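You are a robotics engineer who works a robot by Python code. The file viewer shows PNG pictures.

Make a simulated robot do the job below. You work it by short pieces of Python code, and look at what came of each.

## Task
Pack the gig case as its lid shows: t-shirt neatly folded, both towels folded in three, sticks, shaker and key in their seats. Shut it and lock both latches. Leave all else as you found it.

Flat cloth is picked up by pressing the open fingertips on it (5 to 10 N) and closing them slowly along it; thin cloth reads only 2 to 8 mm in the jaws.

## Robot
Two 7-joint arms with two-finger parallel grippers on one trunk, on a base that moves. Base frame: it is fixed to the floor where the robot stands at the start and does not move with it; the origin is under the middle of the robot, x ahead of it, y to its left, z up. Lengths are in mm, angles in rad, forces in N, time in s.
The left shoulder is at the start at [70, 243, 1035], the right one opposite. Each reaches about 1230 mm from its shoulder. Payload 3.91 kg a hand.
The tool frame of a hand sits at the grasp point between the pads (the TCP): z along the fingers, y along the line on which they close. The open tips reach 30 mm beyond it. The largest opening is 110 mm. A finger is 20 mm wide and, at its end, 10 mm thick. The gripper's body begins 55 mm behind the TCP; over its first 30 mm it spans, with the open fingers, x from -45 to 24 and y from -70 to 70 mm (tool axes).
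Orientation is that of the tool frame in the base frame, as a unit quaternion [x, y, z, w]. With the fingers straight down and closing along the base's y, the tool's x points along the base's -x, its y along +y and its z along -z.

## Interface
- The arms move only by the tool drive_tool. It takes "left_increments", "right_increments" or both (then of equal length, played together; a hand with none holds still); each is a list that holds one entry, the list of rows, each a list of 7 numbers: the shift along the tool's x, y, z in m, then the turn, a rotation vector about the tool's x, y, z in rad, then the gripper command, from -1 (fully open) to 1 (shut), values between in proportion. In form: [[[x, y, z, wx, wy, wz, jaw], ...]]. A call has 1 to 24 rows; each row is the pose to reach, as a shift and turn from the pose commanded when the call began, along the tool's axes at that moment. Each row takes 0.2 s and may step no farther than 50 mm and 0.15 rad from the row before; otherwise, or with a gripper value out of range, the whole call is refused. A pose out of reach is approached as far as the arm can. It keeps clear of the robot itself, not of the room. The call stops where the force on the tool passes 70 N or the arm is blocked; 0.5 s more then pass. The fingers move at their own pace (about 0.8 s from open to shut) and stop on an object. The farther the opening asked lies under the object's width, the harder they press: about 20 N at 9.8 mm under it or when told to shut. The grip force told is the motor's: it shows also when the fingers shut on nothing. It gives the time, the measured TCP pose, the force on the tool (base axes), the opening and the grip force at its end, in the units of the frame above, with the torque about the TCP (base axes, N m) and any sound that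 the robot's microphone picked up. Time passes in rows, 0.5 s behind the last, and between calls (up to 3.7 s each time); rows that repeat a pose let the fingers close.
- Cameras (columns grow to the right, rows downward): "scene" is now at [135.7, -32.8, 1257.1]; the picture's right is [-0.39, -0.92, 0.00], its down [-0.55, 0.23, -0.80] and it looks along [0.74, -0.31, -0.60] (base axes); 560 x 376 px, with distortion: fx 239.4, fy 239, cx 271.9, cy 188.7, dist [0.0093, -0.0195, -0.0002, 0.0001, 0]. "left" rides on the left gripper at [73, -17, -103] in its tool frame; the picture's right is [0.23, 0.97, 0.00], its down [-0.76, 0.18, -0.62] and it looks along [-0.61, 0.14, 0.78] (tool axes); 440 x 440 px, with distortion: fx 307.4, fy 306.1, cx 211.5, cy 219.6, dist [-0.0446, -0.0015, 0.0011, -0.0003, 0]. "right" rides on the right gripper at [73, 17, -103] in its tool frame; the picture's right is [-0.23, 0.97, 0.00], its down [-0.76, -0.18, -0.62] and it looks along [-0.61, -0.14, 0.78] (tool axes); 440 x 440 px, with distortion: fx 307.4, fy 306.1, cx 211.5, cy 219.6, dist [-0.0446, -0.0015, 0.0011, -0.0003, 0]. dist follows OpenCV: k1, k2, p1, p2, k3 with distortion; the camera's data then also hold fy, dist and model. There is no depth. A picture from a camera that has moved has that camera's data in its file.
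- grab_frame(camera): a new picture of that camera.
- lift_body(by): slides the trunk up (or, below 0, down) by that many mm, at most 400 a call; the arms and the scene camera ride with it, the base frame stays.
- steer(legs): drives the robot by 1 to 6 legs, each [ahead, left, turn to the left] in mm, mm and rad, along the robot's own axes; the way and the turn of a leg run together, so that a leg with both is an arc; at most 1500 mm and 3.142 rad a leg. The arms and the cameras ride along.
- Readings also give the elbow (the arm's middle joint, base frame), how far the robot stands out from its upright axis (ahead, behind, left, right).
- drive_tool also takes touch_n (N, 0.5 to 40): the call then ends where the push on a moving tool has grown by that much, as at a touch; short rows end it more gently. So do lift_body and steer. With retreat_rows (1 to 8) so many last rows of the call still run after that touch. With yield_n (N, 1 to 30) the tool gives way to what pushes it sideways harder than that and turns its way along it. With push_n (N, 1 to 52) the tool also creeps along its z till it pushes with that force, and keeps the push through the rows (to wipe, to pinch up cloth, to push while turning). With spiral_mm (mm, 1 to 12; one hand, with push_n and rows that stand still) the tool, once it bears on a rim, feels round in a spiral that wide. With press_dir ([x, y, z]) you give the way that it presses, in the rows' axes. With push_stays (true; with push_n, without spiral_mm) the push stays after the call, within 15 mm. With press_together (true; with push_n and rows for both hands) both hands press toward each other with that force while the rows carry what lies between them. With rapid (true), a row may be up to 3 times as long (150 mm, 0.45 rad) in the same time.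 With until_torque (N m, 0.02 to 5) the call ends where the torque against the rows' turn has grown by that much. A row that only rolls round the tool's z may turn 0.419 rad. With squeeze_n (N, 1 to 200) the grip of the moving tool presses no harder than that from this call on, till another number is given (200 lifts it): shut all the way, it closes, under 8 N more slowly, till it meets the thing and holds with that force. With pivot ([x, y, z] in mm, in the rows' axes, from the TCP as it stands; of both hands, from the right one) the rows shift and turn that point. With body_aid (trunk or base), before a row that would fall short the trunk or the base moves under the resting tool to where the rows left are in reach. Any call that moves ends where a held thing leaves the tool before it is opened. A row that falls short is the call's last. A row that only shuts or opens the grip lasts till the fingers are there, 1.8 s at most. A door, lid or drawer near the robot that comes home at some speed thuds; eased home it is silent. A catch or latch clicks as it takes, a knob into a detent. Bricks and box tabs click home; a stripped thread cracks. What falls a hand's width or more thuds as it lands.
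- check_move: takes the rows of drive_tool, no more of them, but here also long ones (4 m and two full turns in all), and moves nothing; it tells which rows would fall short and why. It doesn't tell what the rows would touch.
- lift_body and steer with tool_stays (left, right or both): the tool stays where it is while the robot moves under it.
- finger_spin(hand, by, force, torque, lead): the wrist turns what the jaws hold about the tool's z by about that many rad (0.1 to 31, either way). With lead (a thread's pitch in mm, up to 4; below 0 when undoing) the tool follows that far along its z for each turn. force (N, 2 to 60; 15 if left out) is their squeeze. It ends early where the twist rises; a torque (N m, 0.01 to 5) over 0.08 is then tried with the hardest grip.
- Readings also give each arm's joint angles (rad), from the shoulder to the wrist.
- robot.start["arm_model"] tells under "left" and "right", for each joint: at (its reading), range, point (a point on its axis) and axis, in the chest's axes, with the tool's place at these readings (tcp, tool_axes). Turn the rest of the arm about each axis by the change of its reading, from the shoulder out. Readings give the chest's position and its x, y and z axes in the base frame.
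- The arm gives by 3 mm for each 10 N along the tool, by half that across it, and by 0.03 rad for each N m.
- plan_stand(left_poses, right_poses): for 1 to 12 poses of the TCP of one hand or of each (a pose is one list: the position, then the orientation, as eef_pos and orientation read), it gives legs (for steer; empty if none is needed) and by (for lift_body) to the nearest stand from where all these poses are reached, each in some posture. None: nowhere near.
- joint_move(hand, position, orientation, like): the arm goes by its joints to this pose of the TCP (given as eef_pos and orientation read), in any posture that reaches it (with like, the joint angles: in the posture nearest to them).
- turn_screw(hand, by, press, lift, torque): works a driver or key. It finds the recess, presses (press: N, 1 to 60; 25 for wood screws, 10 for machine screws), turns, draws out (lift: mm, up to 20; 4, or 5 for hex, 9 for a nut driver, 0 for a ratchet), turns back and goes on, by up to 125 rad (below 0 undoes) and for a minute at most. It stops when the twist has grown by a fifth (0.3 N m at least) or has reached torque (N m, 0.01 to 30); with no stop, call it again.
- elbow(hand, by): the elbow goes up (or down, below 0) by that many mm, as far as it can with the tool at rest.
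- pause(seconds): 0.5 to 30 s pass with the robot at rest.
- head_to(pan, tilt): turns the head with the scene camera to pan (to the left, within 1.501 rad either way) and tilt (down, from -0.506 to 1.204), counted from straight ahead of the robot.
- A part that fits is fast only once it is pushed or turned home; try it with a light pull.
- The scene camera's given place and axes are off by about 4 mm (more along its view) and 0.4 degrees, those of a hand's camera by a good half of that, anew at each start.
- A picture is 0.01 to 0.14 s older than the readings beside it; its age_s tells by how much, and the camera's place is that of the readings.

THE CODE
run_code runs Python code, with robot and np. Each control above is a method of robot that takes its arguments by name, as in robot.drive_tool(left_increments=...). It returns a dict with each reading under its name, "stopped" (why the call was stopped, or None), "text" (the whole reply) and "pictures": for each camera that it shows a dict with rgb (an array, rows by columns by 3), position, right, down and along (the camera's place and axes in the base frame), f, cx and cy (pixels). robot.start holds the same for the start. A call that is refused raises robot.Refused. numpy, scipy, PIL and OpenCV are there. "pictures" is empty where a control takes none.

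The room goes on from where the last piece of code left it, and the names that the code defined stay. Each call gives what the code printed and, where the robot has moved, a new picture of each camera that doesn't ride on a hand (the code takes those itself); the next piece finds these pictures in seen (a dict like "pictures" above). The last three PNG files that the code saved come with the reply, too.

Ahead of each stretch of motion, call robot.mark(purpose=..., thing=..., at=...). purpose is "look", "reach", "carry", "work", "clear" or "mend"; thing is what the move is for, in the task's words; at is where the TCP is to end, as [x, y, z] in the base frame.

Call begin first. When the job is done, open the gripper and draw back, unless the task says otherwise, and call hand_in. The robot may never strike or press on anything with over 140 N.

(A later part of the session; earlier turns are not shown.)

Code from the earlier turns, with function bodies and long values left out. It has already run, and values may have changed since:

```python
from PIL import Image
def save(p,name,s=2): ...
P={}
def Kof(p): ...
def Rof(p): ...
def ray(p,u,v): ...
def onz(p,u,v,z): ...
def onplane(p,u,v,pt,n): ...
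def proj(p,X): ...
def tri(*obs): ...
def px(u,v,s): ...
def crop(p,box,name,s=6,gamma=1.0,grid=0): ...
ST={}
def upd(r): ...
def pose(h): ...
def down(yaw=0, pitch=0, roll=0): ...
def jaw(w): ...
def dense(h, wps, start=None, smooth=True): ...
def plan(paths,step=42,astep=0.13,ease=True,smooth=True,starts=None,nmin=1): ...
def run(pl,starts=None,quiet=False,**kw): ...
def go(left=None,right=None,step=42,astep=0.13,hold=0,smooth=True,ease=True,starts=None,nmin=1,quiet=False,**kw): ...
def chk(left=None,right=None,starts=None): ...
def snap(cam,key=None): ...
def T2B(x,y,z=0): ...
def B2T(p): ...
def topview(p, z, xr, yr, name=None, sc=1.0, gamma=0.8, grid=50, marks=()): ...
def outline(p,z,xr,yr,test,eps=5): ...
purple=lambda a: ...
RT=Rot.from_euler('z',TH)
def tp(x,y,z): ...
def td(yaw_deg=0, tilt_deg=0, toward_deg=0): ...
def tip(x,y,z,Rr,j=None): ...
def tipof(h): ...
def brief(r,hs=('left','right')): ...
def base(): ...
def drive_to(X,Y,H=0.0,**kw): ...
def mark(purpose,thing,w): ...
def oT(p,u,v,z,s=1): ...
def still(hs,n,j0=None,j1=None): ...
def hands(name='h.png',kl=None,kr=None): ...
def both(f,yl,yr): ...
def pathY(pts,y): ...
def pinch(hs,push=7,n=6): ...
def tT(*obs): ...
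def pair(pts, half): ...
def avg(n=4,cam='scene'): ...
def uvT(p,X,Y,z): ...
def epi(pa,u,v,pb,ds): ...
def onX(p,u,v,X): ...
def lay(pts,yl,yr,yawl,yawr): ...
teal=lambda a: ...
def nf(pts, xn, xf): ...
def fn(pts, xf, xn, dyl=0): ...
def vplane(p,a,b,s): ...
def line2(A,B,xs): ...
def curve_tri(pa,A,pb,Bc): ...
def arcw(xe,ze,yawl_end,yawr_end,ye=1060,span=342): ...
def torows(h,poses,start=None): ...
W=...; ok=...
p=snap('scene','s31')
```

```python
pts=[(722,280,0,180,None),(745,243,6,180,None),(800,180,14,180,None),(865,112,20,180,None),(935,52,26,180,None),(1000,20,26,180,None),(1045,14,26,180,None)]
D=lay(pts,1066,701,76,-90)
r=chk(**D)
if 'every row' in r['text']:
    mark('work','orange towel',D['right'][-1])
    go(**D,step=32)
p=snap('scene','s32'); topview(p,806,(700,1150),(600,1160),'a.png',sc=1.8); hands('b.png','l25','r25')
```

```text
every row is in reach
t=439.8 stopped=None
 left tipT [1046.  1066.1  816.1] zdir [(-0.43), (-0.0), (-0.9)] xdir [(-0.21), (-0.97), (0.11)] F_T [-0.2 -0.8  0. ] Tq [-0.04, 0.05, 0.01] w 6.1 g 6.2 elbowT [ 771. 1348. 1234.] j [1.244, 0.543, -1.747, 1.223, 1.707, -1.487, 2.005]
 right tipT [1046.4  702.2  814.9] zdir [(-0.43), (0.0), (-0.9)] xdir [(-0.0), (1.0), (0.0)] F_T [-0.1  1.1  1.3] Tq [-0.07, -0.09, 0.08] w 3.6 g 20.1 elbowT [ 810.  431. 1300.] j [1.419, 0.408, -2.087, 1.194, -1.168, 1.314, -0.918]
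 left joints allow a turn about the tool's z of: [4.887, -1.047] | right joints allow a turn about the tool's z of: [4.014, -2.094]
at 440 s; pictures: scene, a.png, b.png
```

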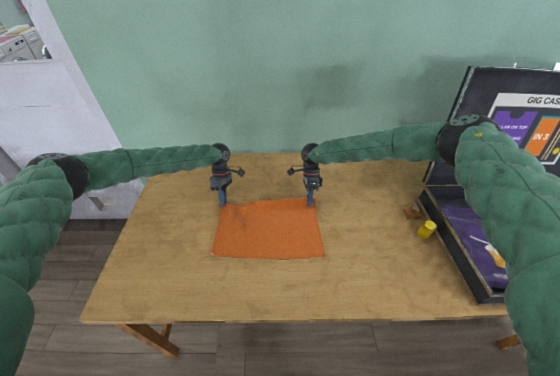

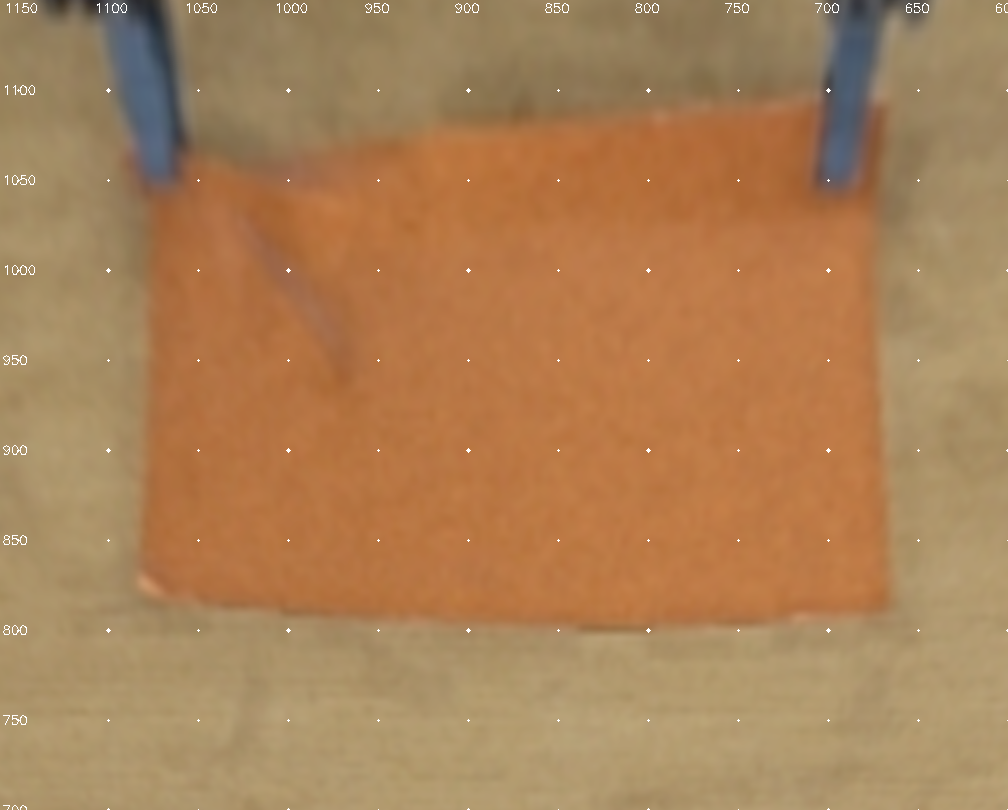

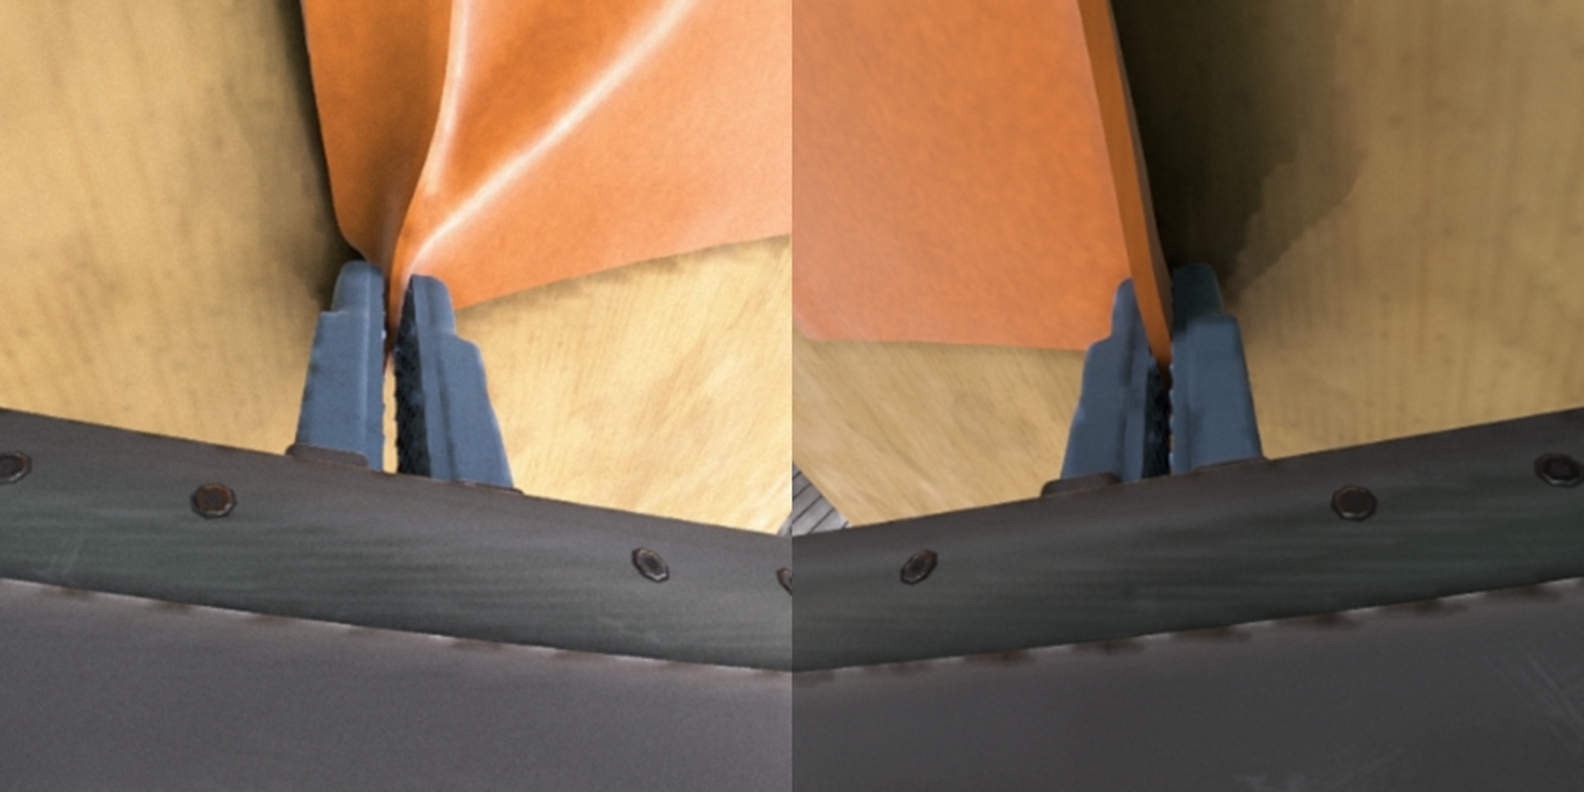

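```python
p=avg(8,'scene'); crop(p,(200,235,245,270),'a.png',s=20,gamma=0.9)
```

```text
at 440 s; pictures: a.png
```

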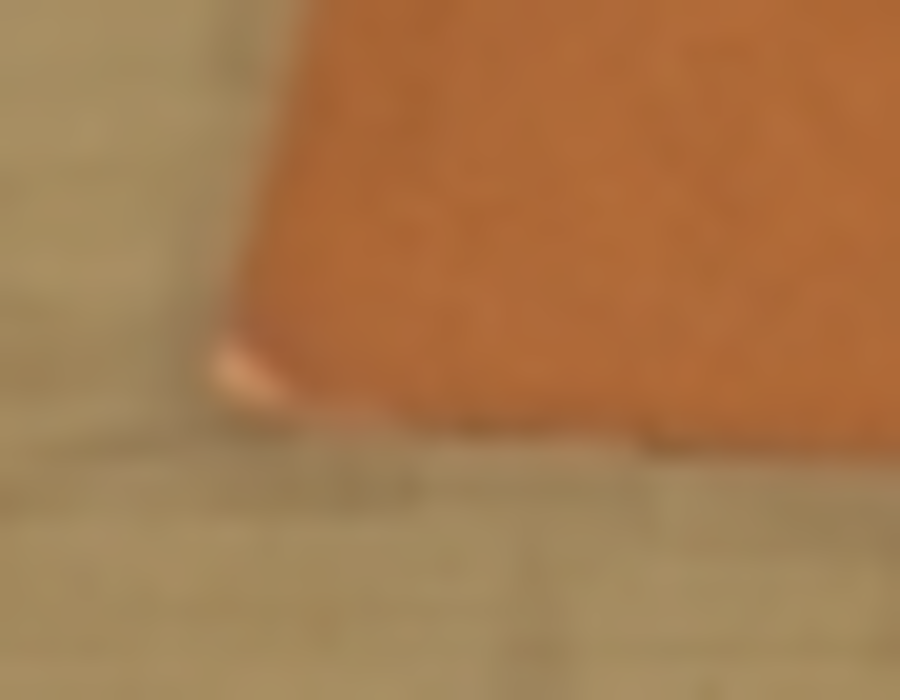

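```python
mark('clear','orange towel',tip(1080,701,860,td(-90)))
r=upd(robot.drive_tool(**still(('left','right'),1,None,jaw(24))))
L=[tip(1062,1066,826,td(76,26,180),jaw(24)),tip(1085,1066,865,td(70,18,180),jaw(28)),tip(1085,1020,905,td(38,6,180),jaw(40)),tip(1062,955,900,td(0),jaw(50))]
Rr=[tip(1062,701,826,td(-90,26,180),jaw(24)),tip(1080,701,868,td(-95,18,180),jaw(28)),tip(900,760,915,td(-140,4,180),jaw(40)),tip(828,955,900,td(-180),jaw(50))]
r=chk(left=L,right=Rr)
if 'every row' in r['text']:
    mark('reach','orange towel',tip(830,951,809,td(-180)))
    go(left=L,right=Rr)
p=avg(4,'scene'); P['s33']=p; topview(p,806,(750,1150),(600,1160),'a.png',sc=1.8); l,r=hands('b.png','l26','r26')
a=topview(l,806,(750,1150),(780,1160),'c1.png',sc=2); b=topview(r,806,(750,1150),(780,1160),'c2.png',sc=2)
Image.fromarray(np.hstack([np.array(Image.open('c1.png')),np.array(Image.open('c2.png'))])).save('c.png')
```

```text
every row is in reach
t=445.8 stopped=None
 left tipT [1062.8  954.6  899.9] zdir [(-0.0), (0.01), (-1.0)] xdir [(-1.0), (-0.01), (0.0)] F_T [ 0.1 -0.3 -0.3] Tq [0.04, 0.02, 0.0] w 51.1 g 0.0 elbowT [ 789. 1347. 1293.] j [1.377, 0.538, -1.789, 1.548, 1.393, -1.255, 1.072]
 right tipT [828.  954.9 900.7] zdir [(-0.0), (-0.0), (-1.0)] xdir [(1.0), (-0.0), (-0.0)] F_T [-0.5  0.2  0.5] Tq [-0.01, -0.06, 0.02] w 50.4 g 0.0 elbowT [ 844.  523. 1383.] j [1.585, 0.23, -2.121, 1.913, -1.766, 1.054, 1.724]
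 left joints allow a turn about the tool's z of: [4.014, -1.92] | right joints allow a turn about the tool's z of: [1.396, -4.712]
at 446 s; pictures: scene, c1.png, c2.png, c.png
```

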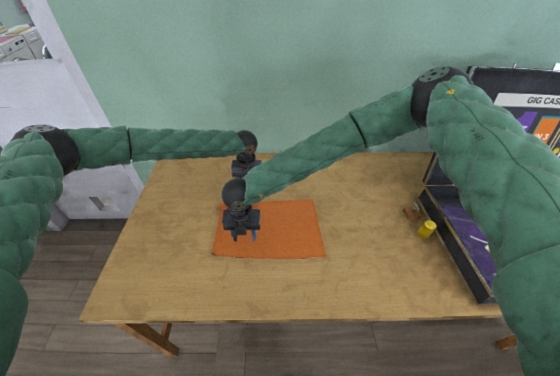

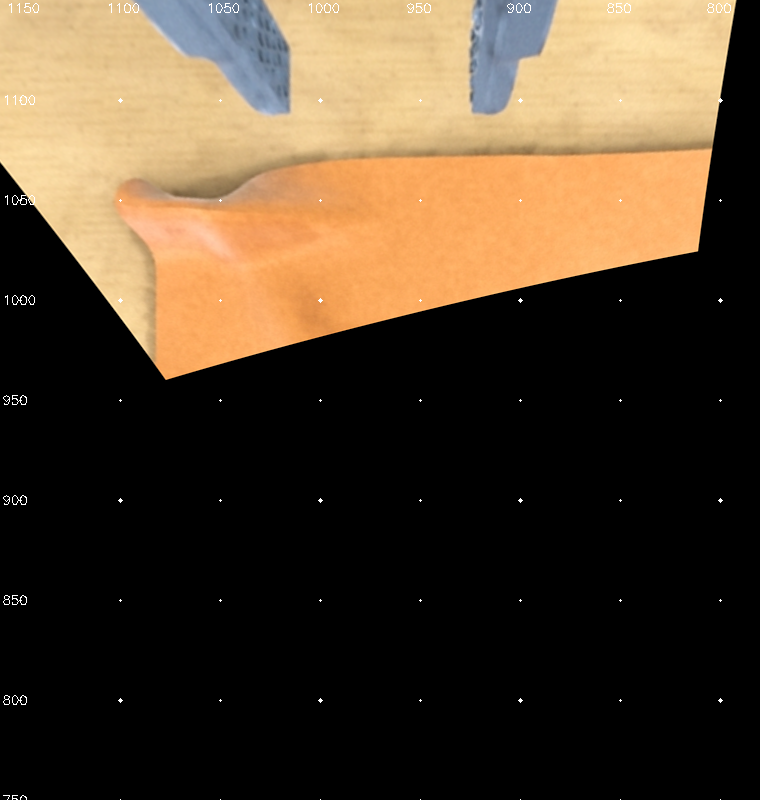

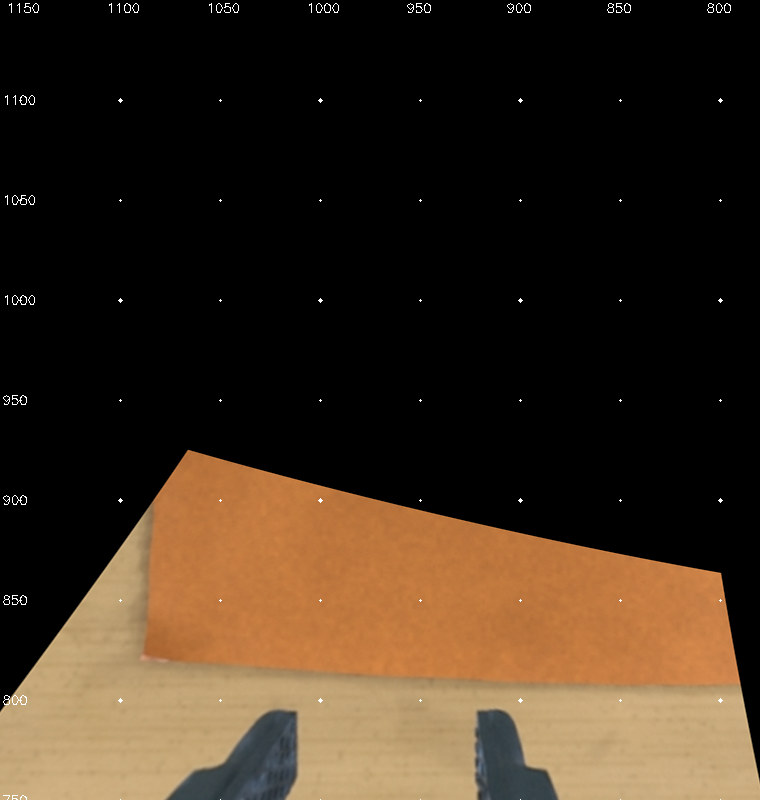

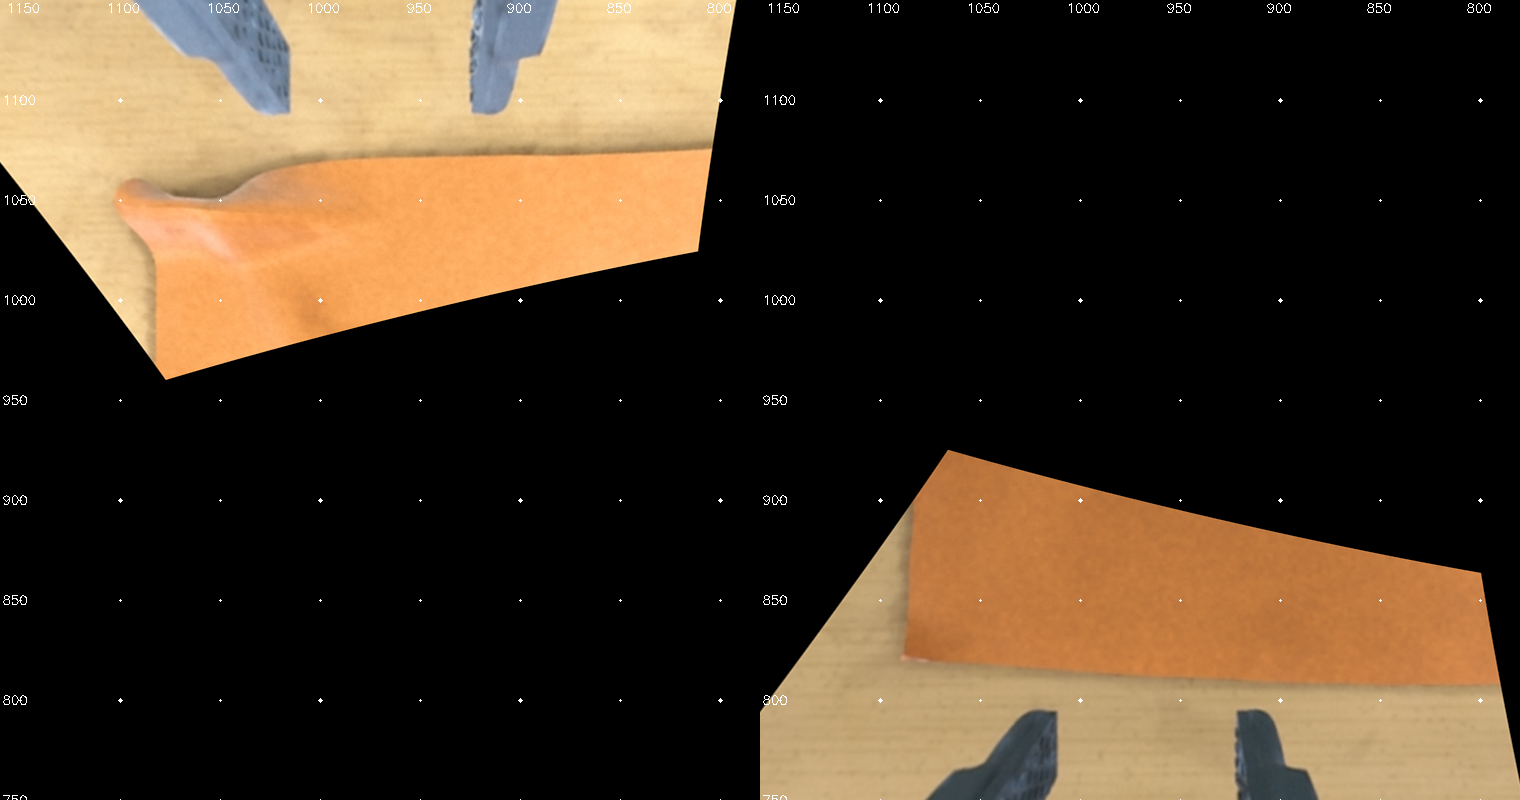

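```python
go(left=[tip(1054,954,809,td(0),jaw(50))],right=[tip(829,954,809,td(-180),jaw(50))],quiet=True)
mark('work','orange towel',tip(829,954,803,td(-180)))
pinch(('left','right'),8,4)
hands('b.png','l27','r27')
```

```text
t=448.4 stopped=None
 left tipT [1054.2  953.4  803.7] zdir [(0.0), (-0.01), (-1.0)] xdir [(-1.0), (0.0), (-0.0)] F_T [-1.7  0.5  7.9] Tq [0.09, 0.09, 0.02] w 48.6 g 0.9 elbowT [ 783. 1328. 1240.] j [1.271, 0.499, -1.815, 1.452, 1.326, -1.154, 1.042]
 right tipT [828.7 953.4 804.4] zdir [(-0.0), (0.0), (-1.0)] xdir [(1.0), (-0.0), (-0.0)] F_T [-1.1  0.2  7. ] Tq [-0.03, 0.02, 0.02] w 50.4 g 0.0 elbowT [ 840.  537. 1312.] j [1.456, 0.202, -2.171, 1.794, -1.868, 1.0, 1.71]
 left joints allow a turn about the tool's z of: [4.014, -2.094] | right joints allow a turn about the tool's z of: [1.396, -4.712]
t=455.3 stopped=None
 left tipT [1054.4  954.3  803.6] zdir [(0.0), (-0.0), (-1.0)] xdir [(-1.0), (0.0), (-0.0)] F_T [-0.4  1.6  7.7] Tq [0.04, 0.04, 0.0] w 6.8 g 5.7 elbowT [ 783. 1328. 1239.] j [1.269, 0.501, -1.812, 1.452, 1.325, -1.155, 1.044]
 right tipT [829.1 953.8 804.1] zdir [(0.01), (-0.0), (-1.0)] xdir [(1.0), (0.0), (0.01)] F_T [ 1.5 -0.4 10.5] Tq [-0.11, -0.03, 0.02] w 6.1 g 5.5 elbowT [ 840.  537. 1311.] j [1.454, 0.201, -2.171, 1.796, -1.878, 1.002, 1.717]
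 left joints allow a turn about the tool's z of: [4.014, -2.094] | right joints allow a turn about the tool's z of: [1.396, -4.712]
at 455 s; pictures: scene, b.png
```

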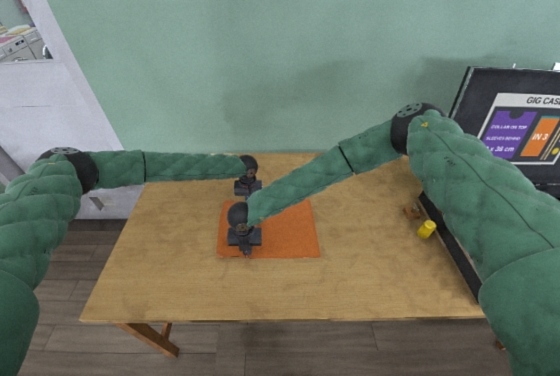

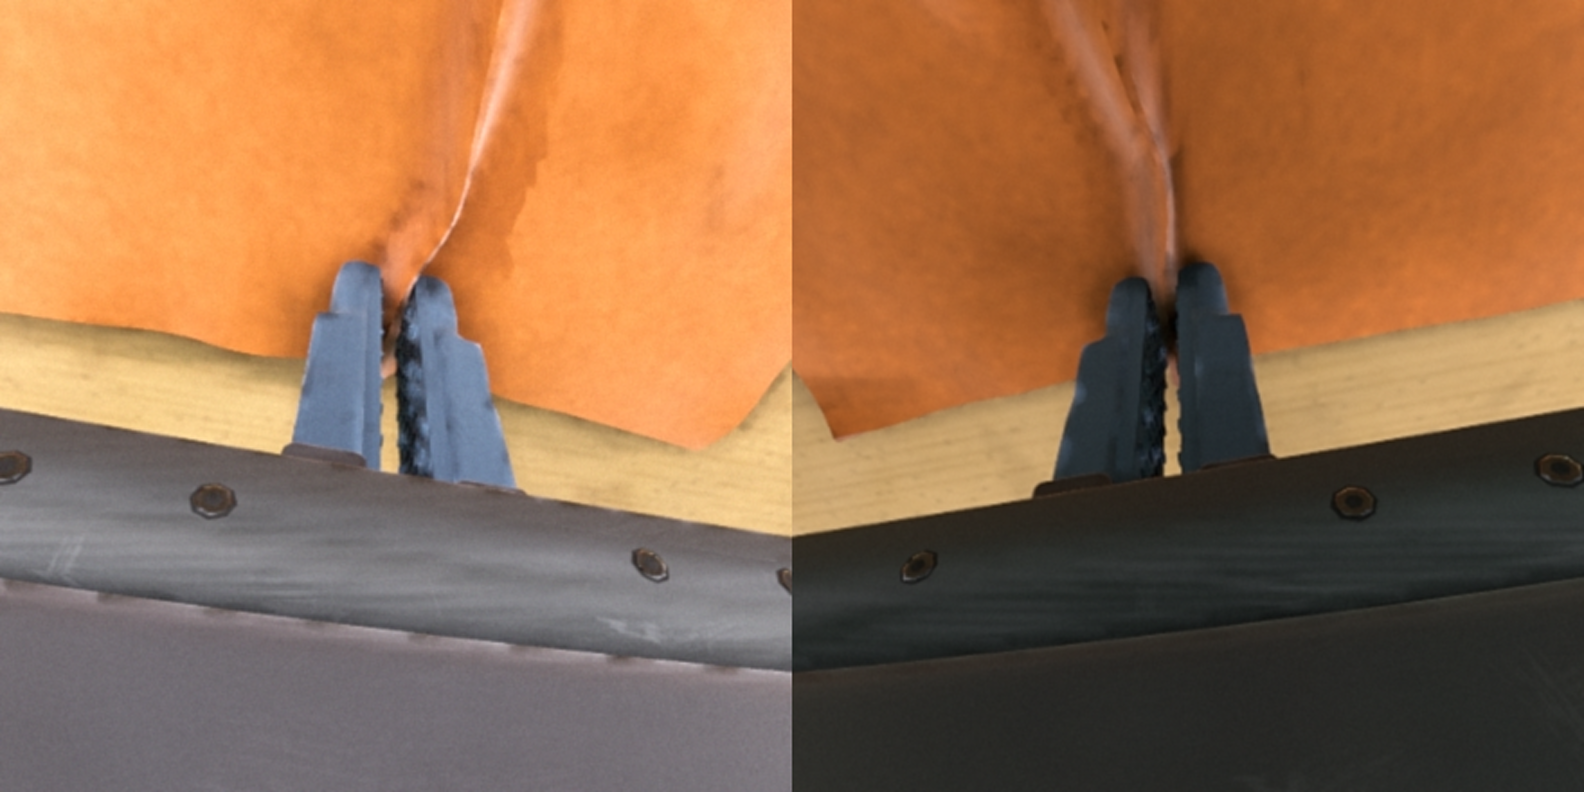

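```python
L=[tip(1054,945,860,td(0)),tip(1050,900,990,td(0)),tip(1025,855,1115,td(0)),tip(982,837,1200,td(0))]
Rr=[tip(828,945,860,td(-180)),tip(822,900,990,td(-180)),tip(795,855,1115,td(-180)),tip(751,837,1200,td(-180))]
r=chk(left=L,right=Rr)
if 'every row' in r['text']:
    mark('carry','orange towel',tip(751,-150,1200,td(-180)))
    go(left=L,right=Rr,step=36)
print(ST['stands out'])
p=snap('scene','s34'); hands('b.png','l28','r28'); crop(p,(210,120,360,290),'a.png',s=5,gamma=0.8,grid=10)
```

```text
every row is in reach
t=459.0 stopped=None
 left tipT [ 980.4  837.5 1197.3] zdir [(-0.0), (0.0), (-1.0)] xdir [(-1.0), (0.0), (0.0)] F_T [-0.2 -0.1 -0.7] Tq [0.01, -0.03, 0.01] w 6.1 g 3.6 elbowT [ 813. 1314. 1432.] j [1.656, 0.473, -1.607, 1.799, 1.635, -1.557, 1.332]
 right tipT [ 750.8  837.7 1197.6] zdir [(-0.01), (-0.0), (-1.0)] xdir [(1.0), (0.0), (-0.01)] F_T [-0.1  0.7  0.5] Tq [-0.06, -0.04, 0.02] w 4.7 g 19.9 elbowT [ 752.  359. 1570.] j [1.979, 0.559, -1.899, 2.328, -1.388, 1.265, 1.676]
 left joints allow a turn about the tool's z of: [4.189, -1.745] | right joints allow a turn about the tool's z of: [1.396, -4.538]
[790.0, 270.0, 530.0, 590.0]
at 460 s; pictures: scene, b.png, a.png
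```

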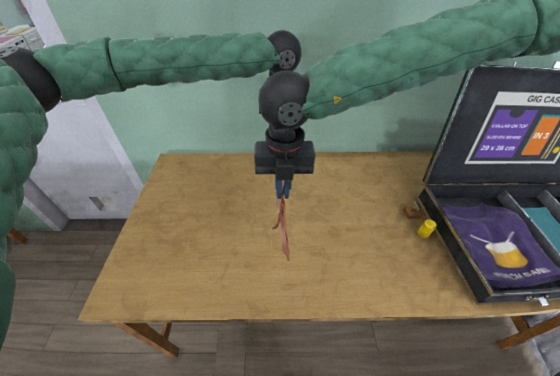

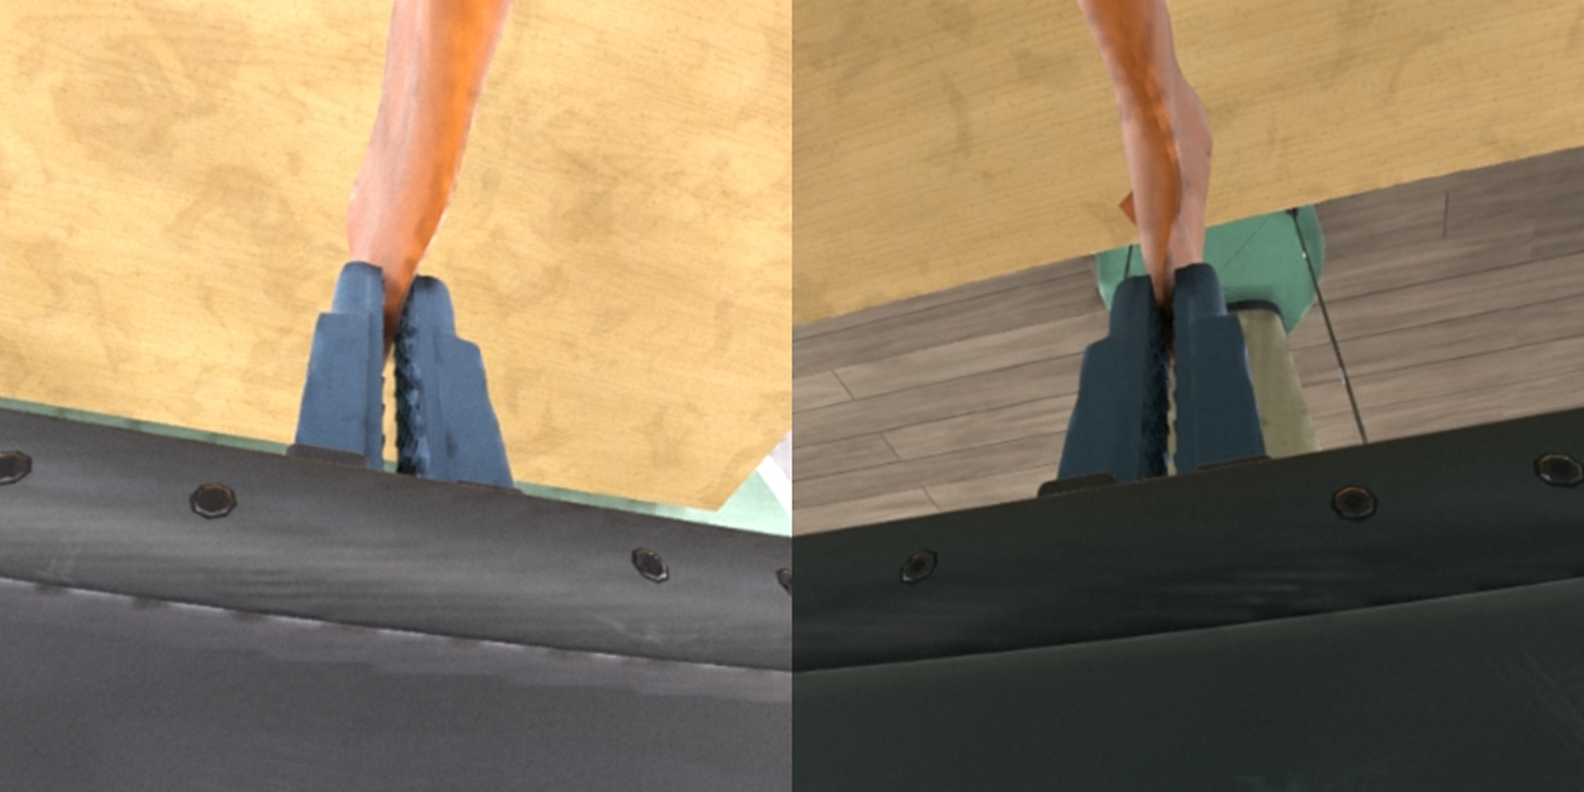

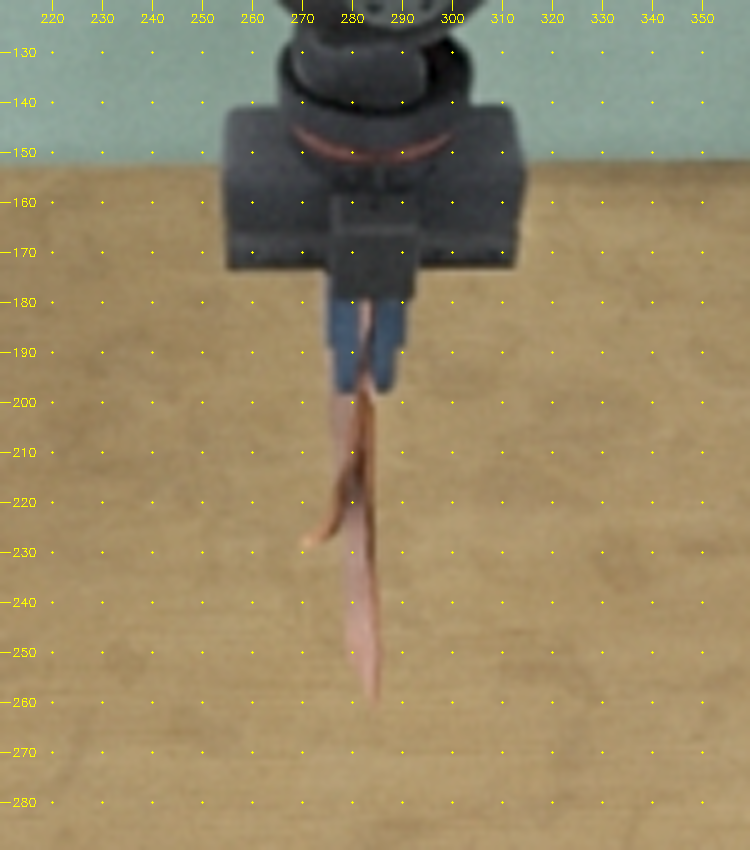

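```python
drive_to(238,-110)
brief(ST)
p=snap('scene','s35'); save(p,'a.png',2)
```

```text
base [237.721, -120.459, -0.006] chest z 1388.1 stopped None
t=467.7 stopped=None
 left tipT [ 975.3 -145.2 1197.1] zdir [(-0.0), (0.0), (-1.0)] xdir [(-1.0), (0.0), (0.0)] F_T [-0.1 -0.3 -0.8] Tq [0.02, 0.01, 0.01] w 6.1 g 3.6 elbowT [ 807.  334. 1432.] j [1.656, 0.475, -1.607, 1.801, 1.635, -1.557, 1.332]
 right tipT [ 745.9 -145.4 1197.4] zdir [(-0.01), (0.0), (-1.0)] xdir [(1.0), (0.0), (-0.01)] F_T [-0.  -0.1  0.2] Tq [0.01, -0.01, 0.0] w 4.7 g 20.4 elbowT [ 747. -621. 1570.] j [1.979, 0.559, -1.899, 2.328, -1.388, 1.265, 1.676]
at 468 s; pictures: scene, a.png
```

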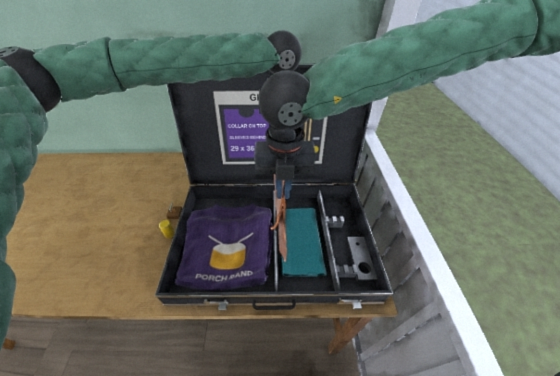

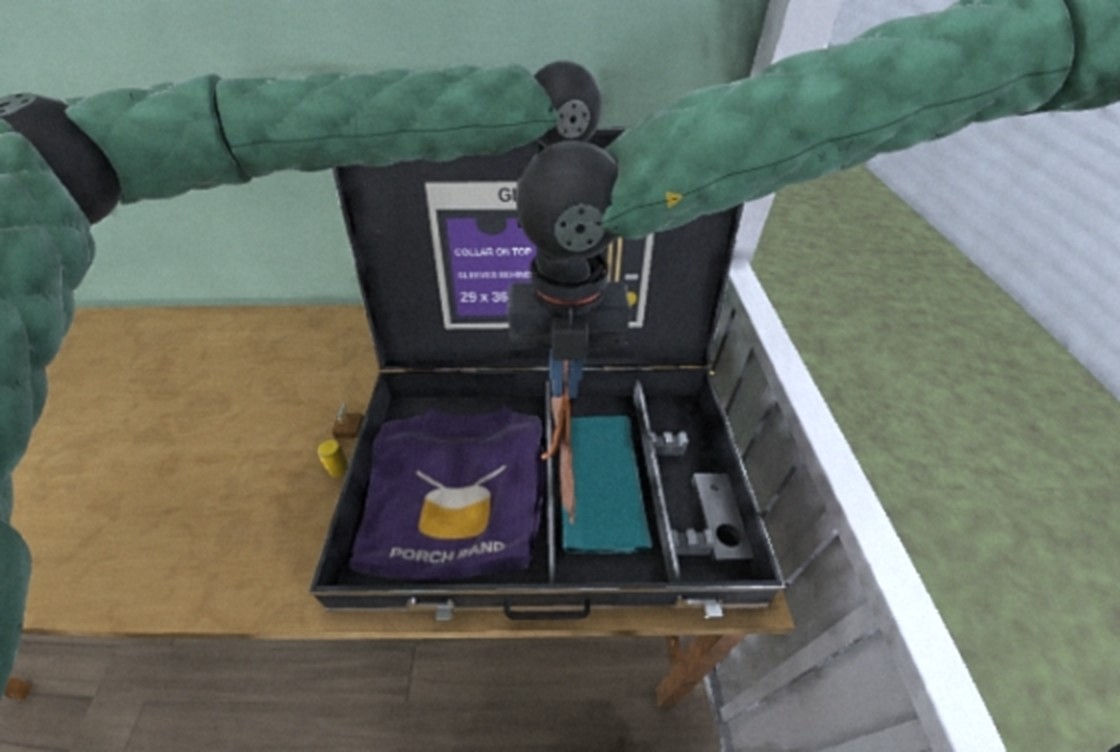

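```python
p=avg(4,'scene'); P['s35']=p
topview(p,826,(620,1110),(-490,-50),'a.png',sc=2)
topview(p,863,(620,1110),(-490,-50),'b.png',sc=2)
o,d=ray(p,285.5,260); 
for X in (725,735): 
    n=RT.apply([1,0,0]); t=(X-o@n)/(d@n); print(B2T(o+d*t))
```

```text
[ 725.  -162.8  930. ]
[ 735.  -164.   910.4]
at 471 s; pictures: a.png, b.png
```

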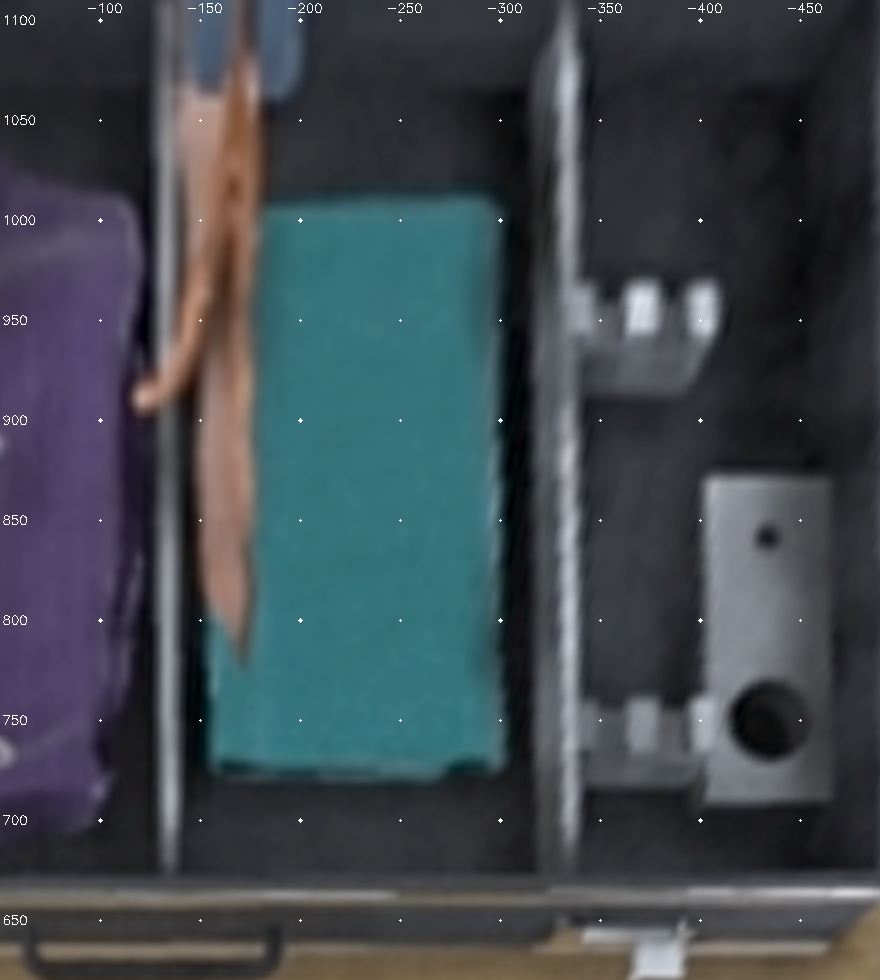

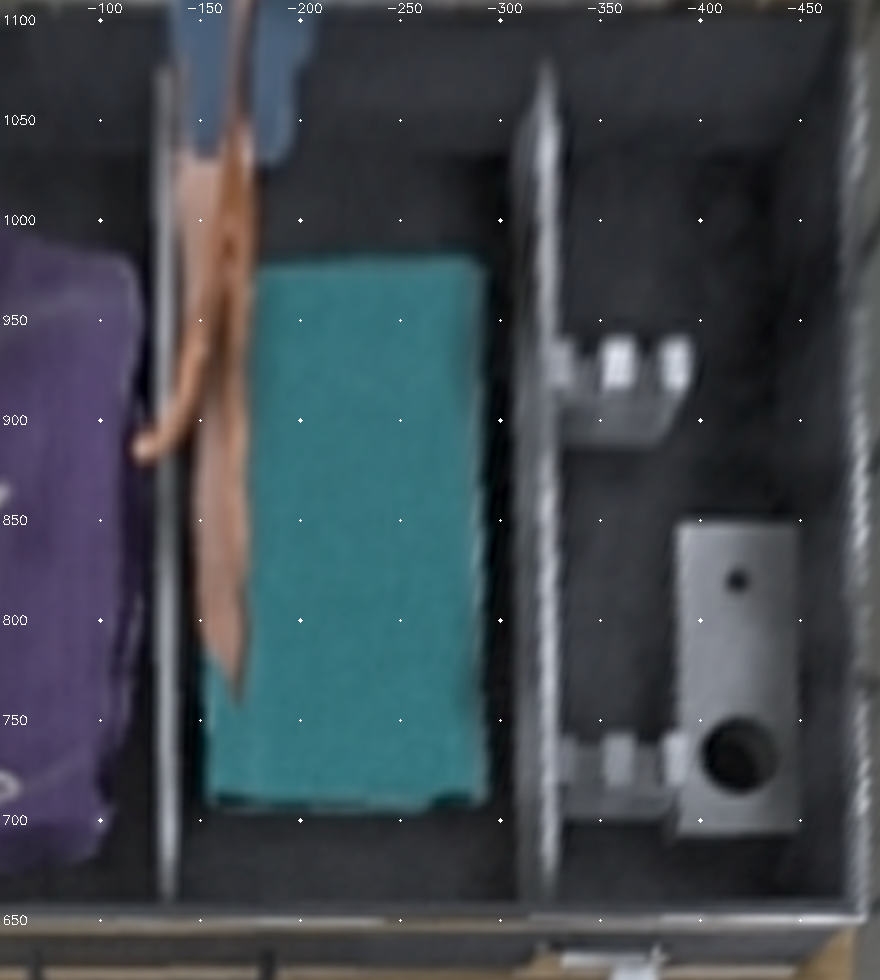

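```python
XF,XN=982,752
W=fn([(-150,1143,0,0,None),(-148,1101,0,0,None),(-176,1089,0,0,None),(-210,1075,0,0,None),(-235,1045,0,0,None)],XF,XN)
r=chk(**W)
if 'every row' in r['text']:
    mark('work','orange towel',tip(XN,-187,851,td(-180)))
    go(**W,step=22)
p=avg(3,'scene'); P['s36']=p; hands('b.png','l29','r29'); crop(p,(255,170,355,295),'a.png',s=8,gamma=0.8,grid=10)
topview(p,830,(620,1110),(-400,-50),'c.png',sc=2)
```

```text
every row is in reach
t=474.3 stopped=None
 left tipT [ 983.9 -235.  1043.8] zdir [(0.0), (-0.0), (-1.0)] xdir [(-1.0), (0.0), (-0.0)] F_T [-0.1  0.1 -1. ] Tq [-0.02, 0.0, 0.02] w 6.1 g 4.1 elbowT [ 836.  245. 1348.] j [1.497, 0.3, -1.696, 1.655, 1.473, -1.422, 1.374]
 right tipT [ 754.1 -234.9 1045.1] zdir [(0.0), (0.0), (-1.0)] xdir [(1.0), (0.0), (0.0)] F_T [-0.3 -0.1  0.7] Tq [0.02, -0.05, 0.01] w 4.7 g 19.9 elbowT [ 729. -690. 1477.] j [1.813, 0.702, -2.124, 2.354, -1.733, 1.164, 1.628]
 left joints allow a turn about the tool's z of: [4.363, -1.571] | right joints allow a turn about the tool's z of: [1.396, -4.538]
at 475 s; pictures: scene, b.png, a.png, c.png
```

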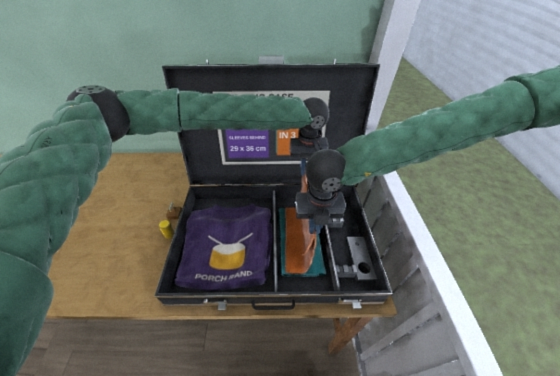

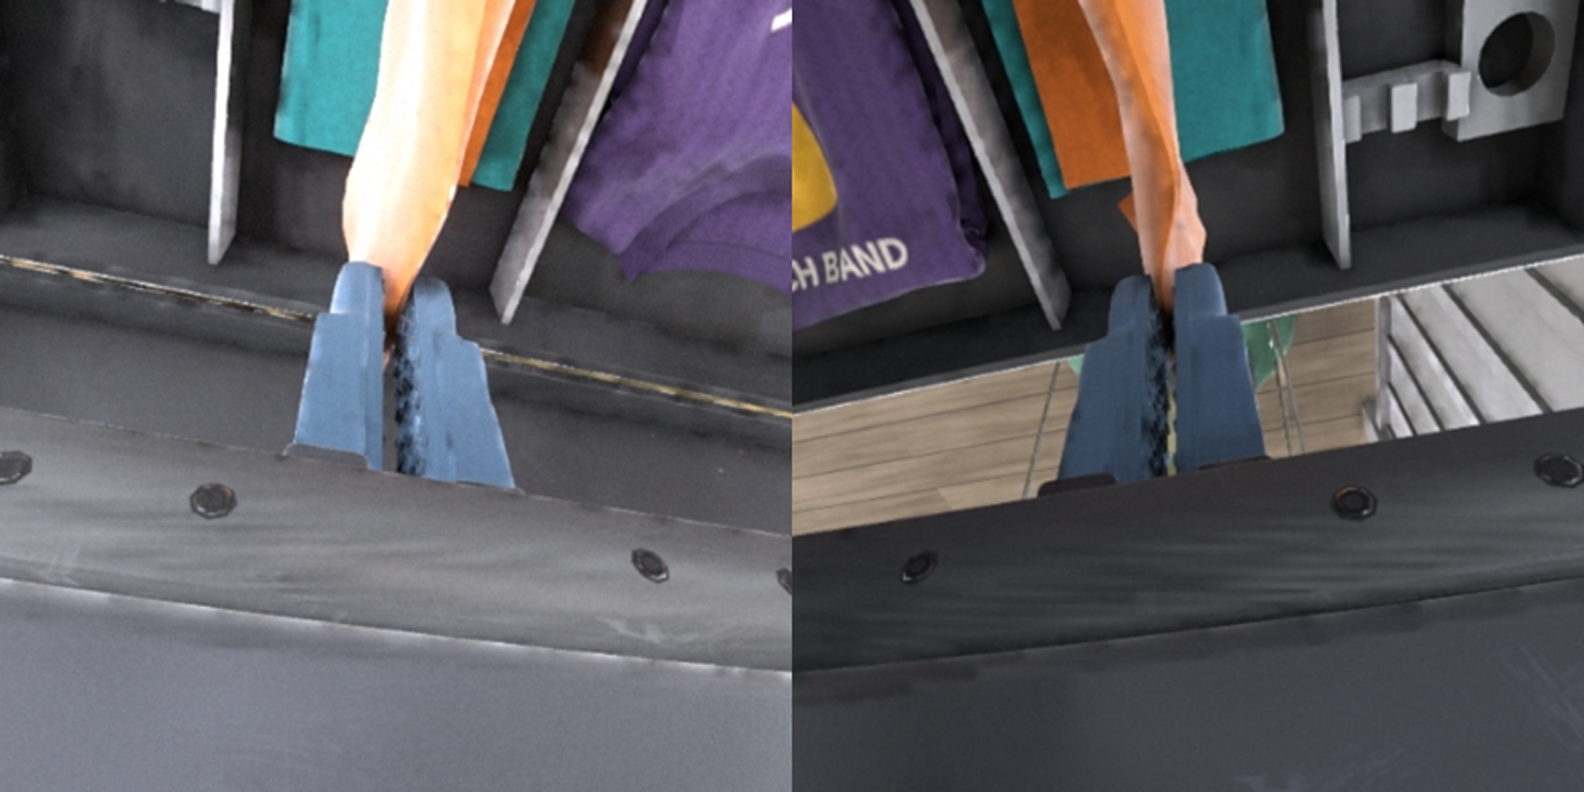

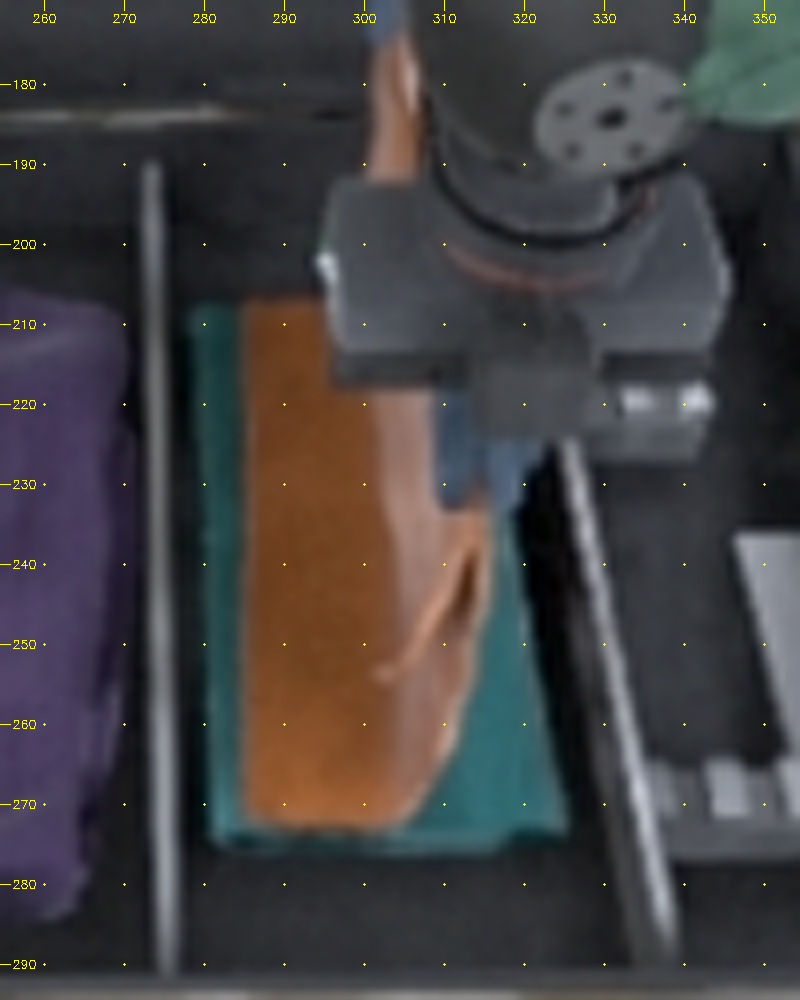

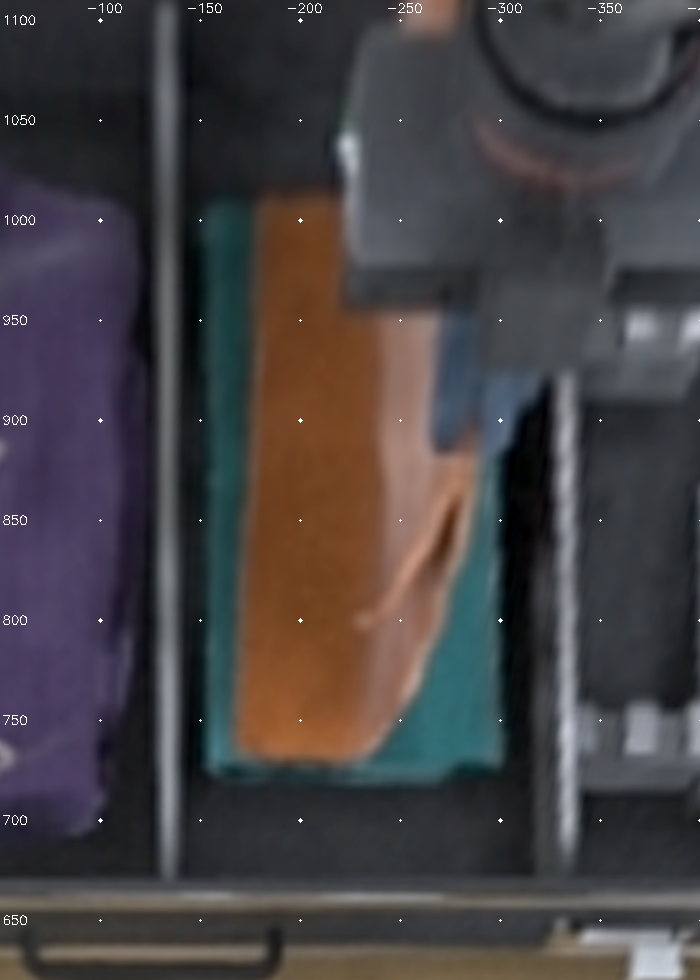

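```python
W=fn([(-272,1005,0,0,None),(-297,970,0,0,None),(-284,949,0,0,None),(-228,929,8,270,None),(-201,891,15,270,None),(-187,852,18,270,None)],XF,XN)
r=chk(**W)
if 'every row' in r['text']:
    go(**W,step=20)
p=avg(3,'scene'); P['s37']=p; hands('b.png','l30','r30'); crop(p,(255,170,355,295),'a.png',s=8,gamma=0.8,grid=10)
```

```text
every row is in reach
t=479.3 stopped=None
 left tipT [ 981.2 -185.6  852.9] zdir [(-0.0), (-0.31), (-0.95)] xdir [(-1.0), (0.0), (0.0)] F_T [ 0.2  0.3 -0.4] Tq [-0.03, 0.0, -0.01] w 5.8 g 3.8 elbowT [ 782.  323. 1217.] j [1.227, 0.45, -1.714, 1.614, 1.353, -1.005, 1.189]
 right tipT [ 751.6 -187.2  851. ] zdir [(-0.0), (-0.31), (-0.95)] xdir [(1.0), (-0.0), (-0.0)] F_T [0.4 0.  1.4] Tq [0.1, 0.07, 0.0] w 4.3 g 19.8 elbowT [ 816. -535. 1334.] j [1.503, 0.375, -2.21, 2.073, -1.915, 1.349, 1.805]
 left joints allow a turn about the tool's z of: [4.189, -1.92] | right joints allow a turn about the tool's z of: [1.571, -4.887]
at 479 s; pictures: scene, b.png, a.png
```

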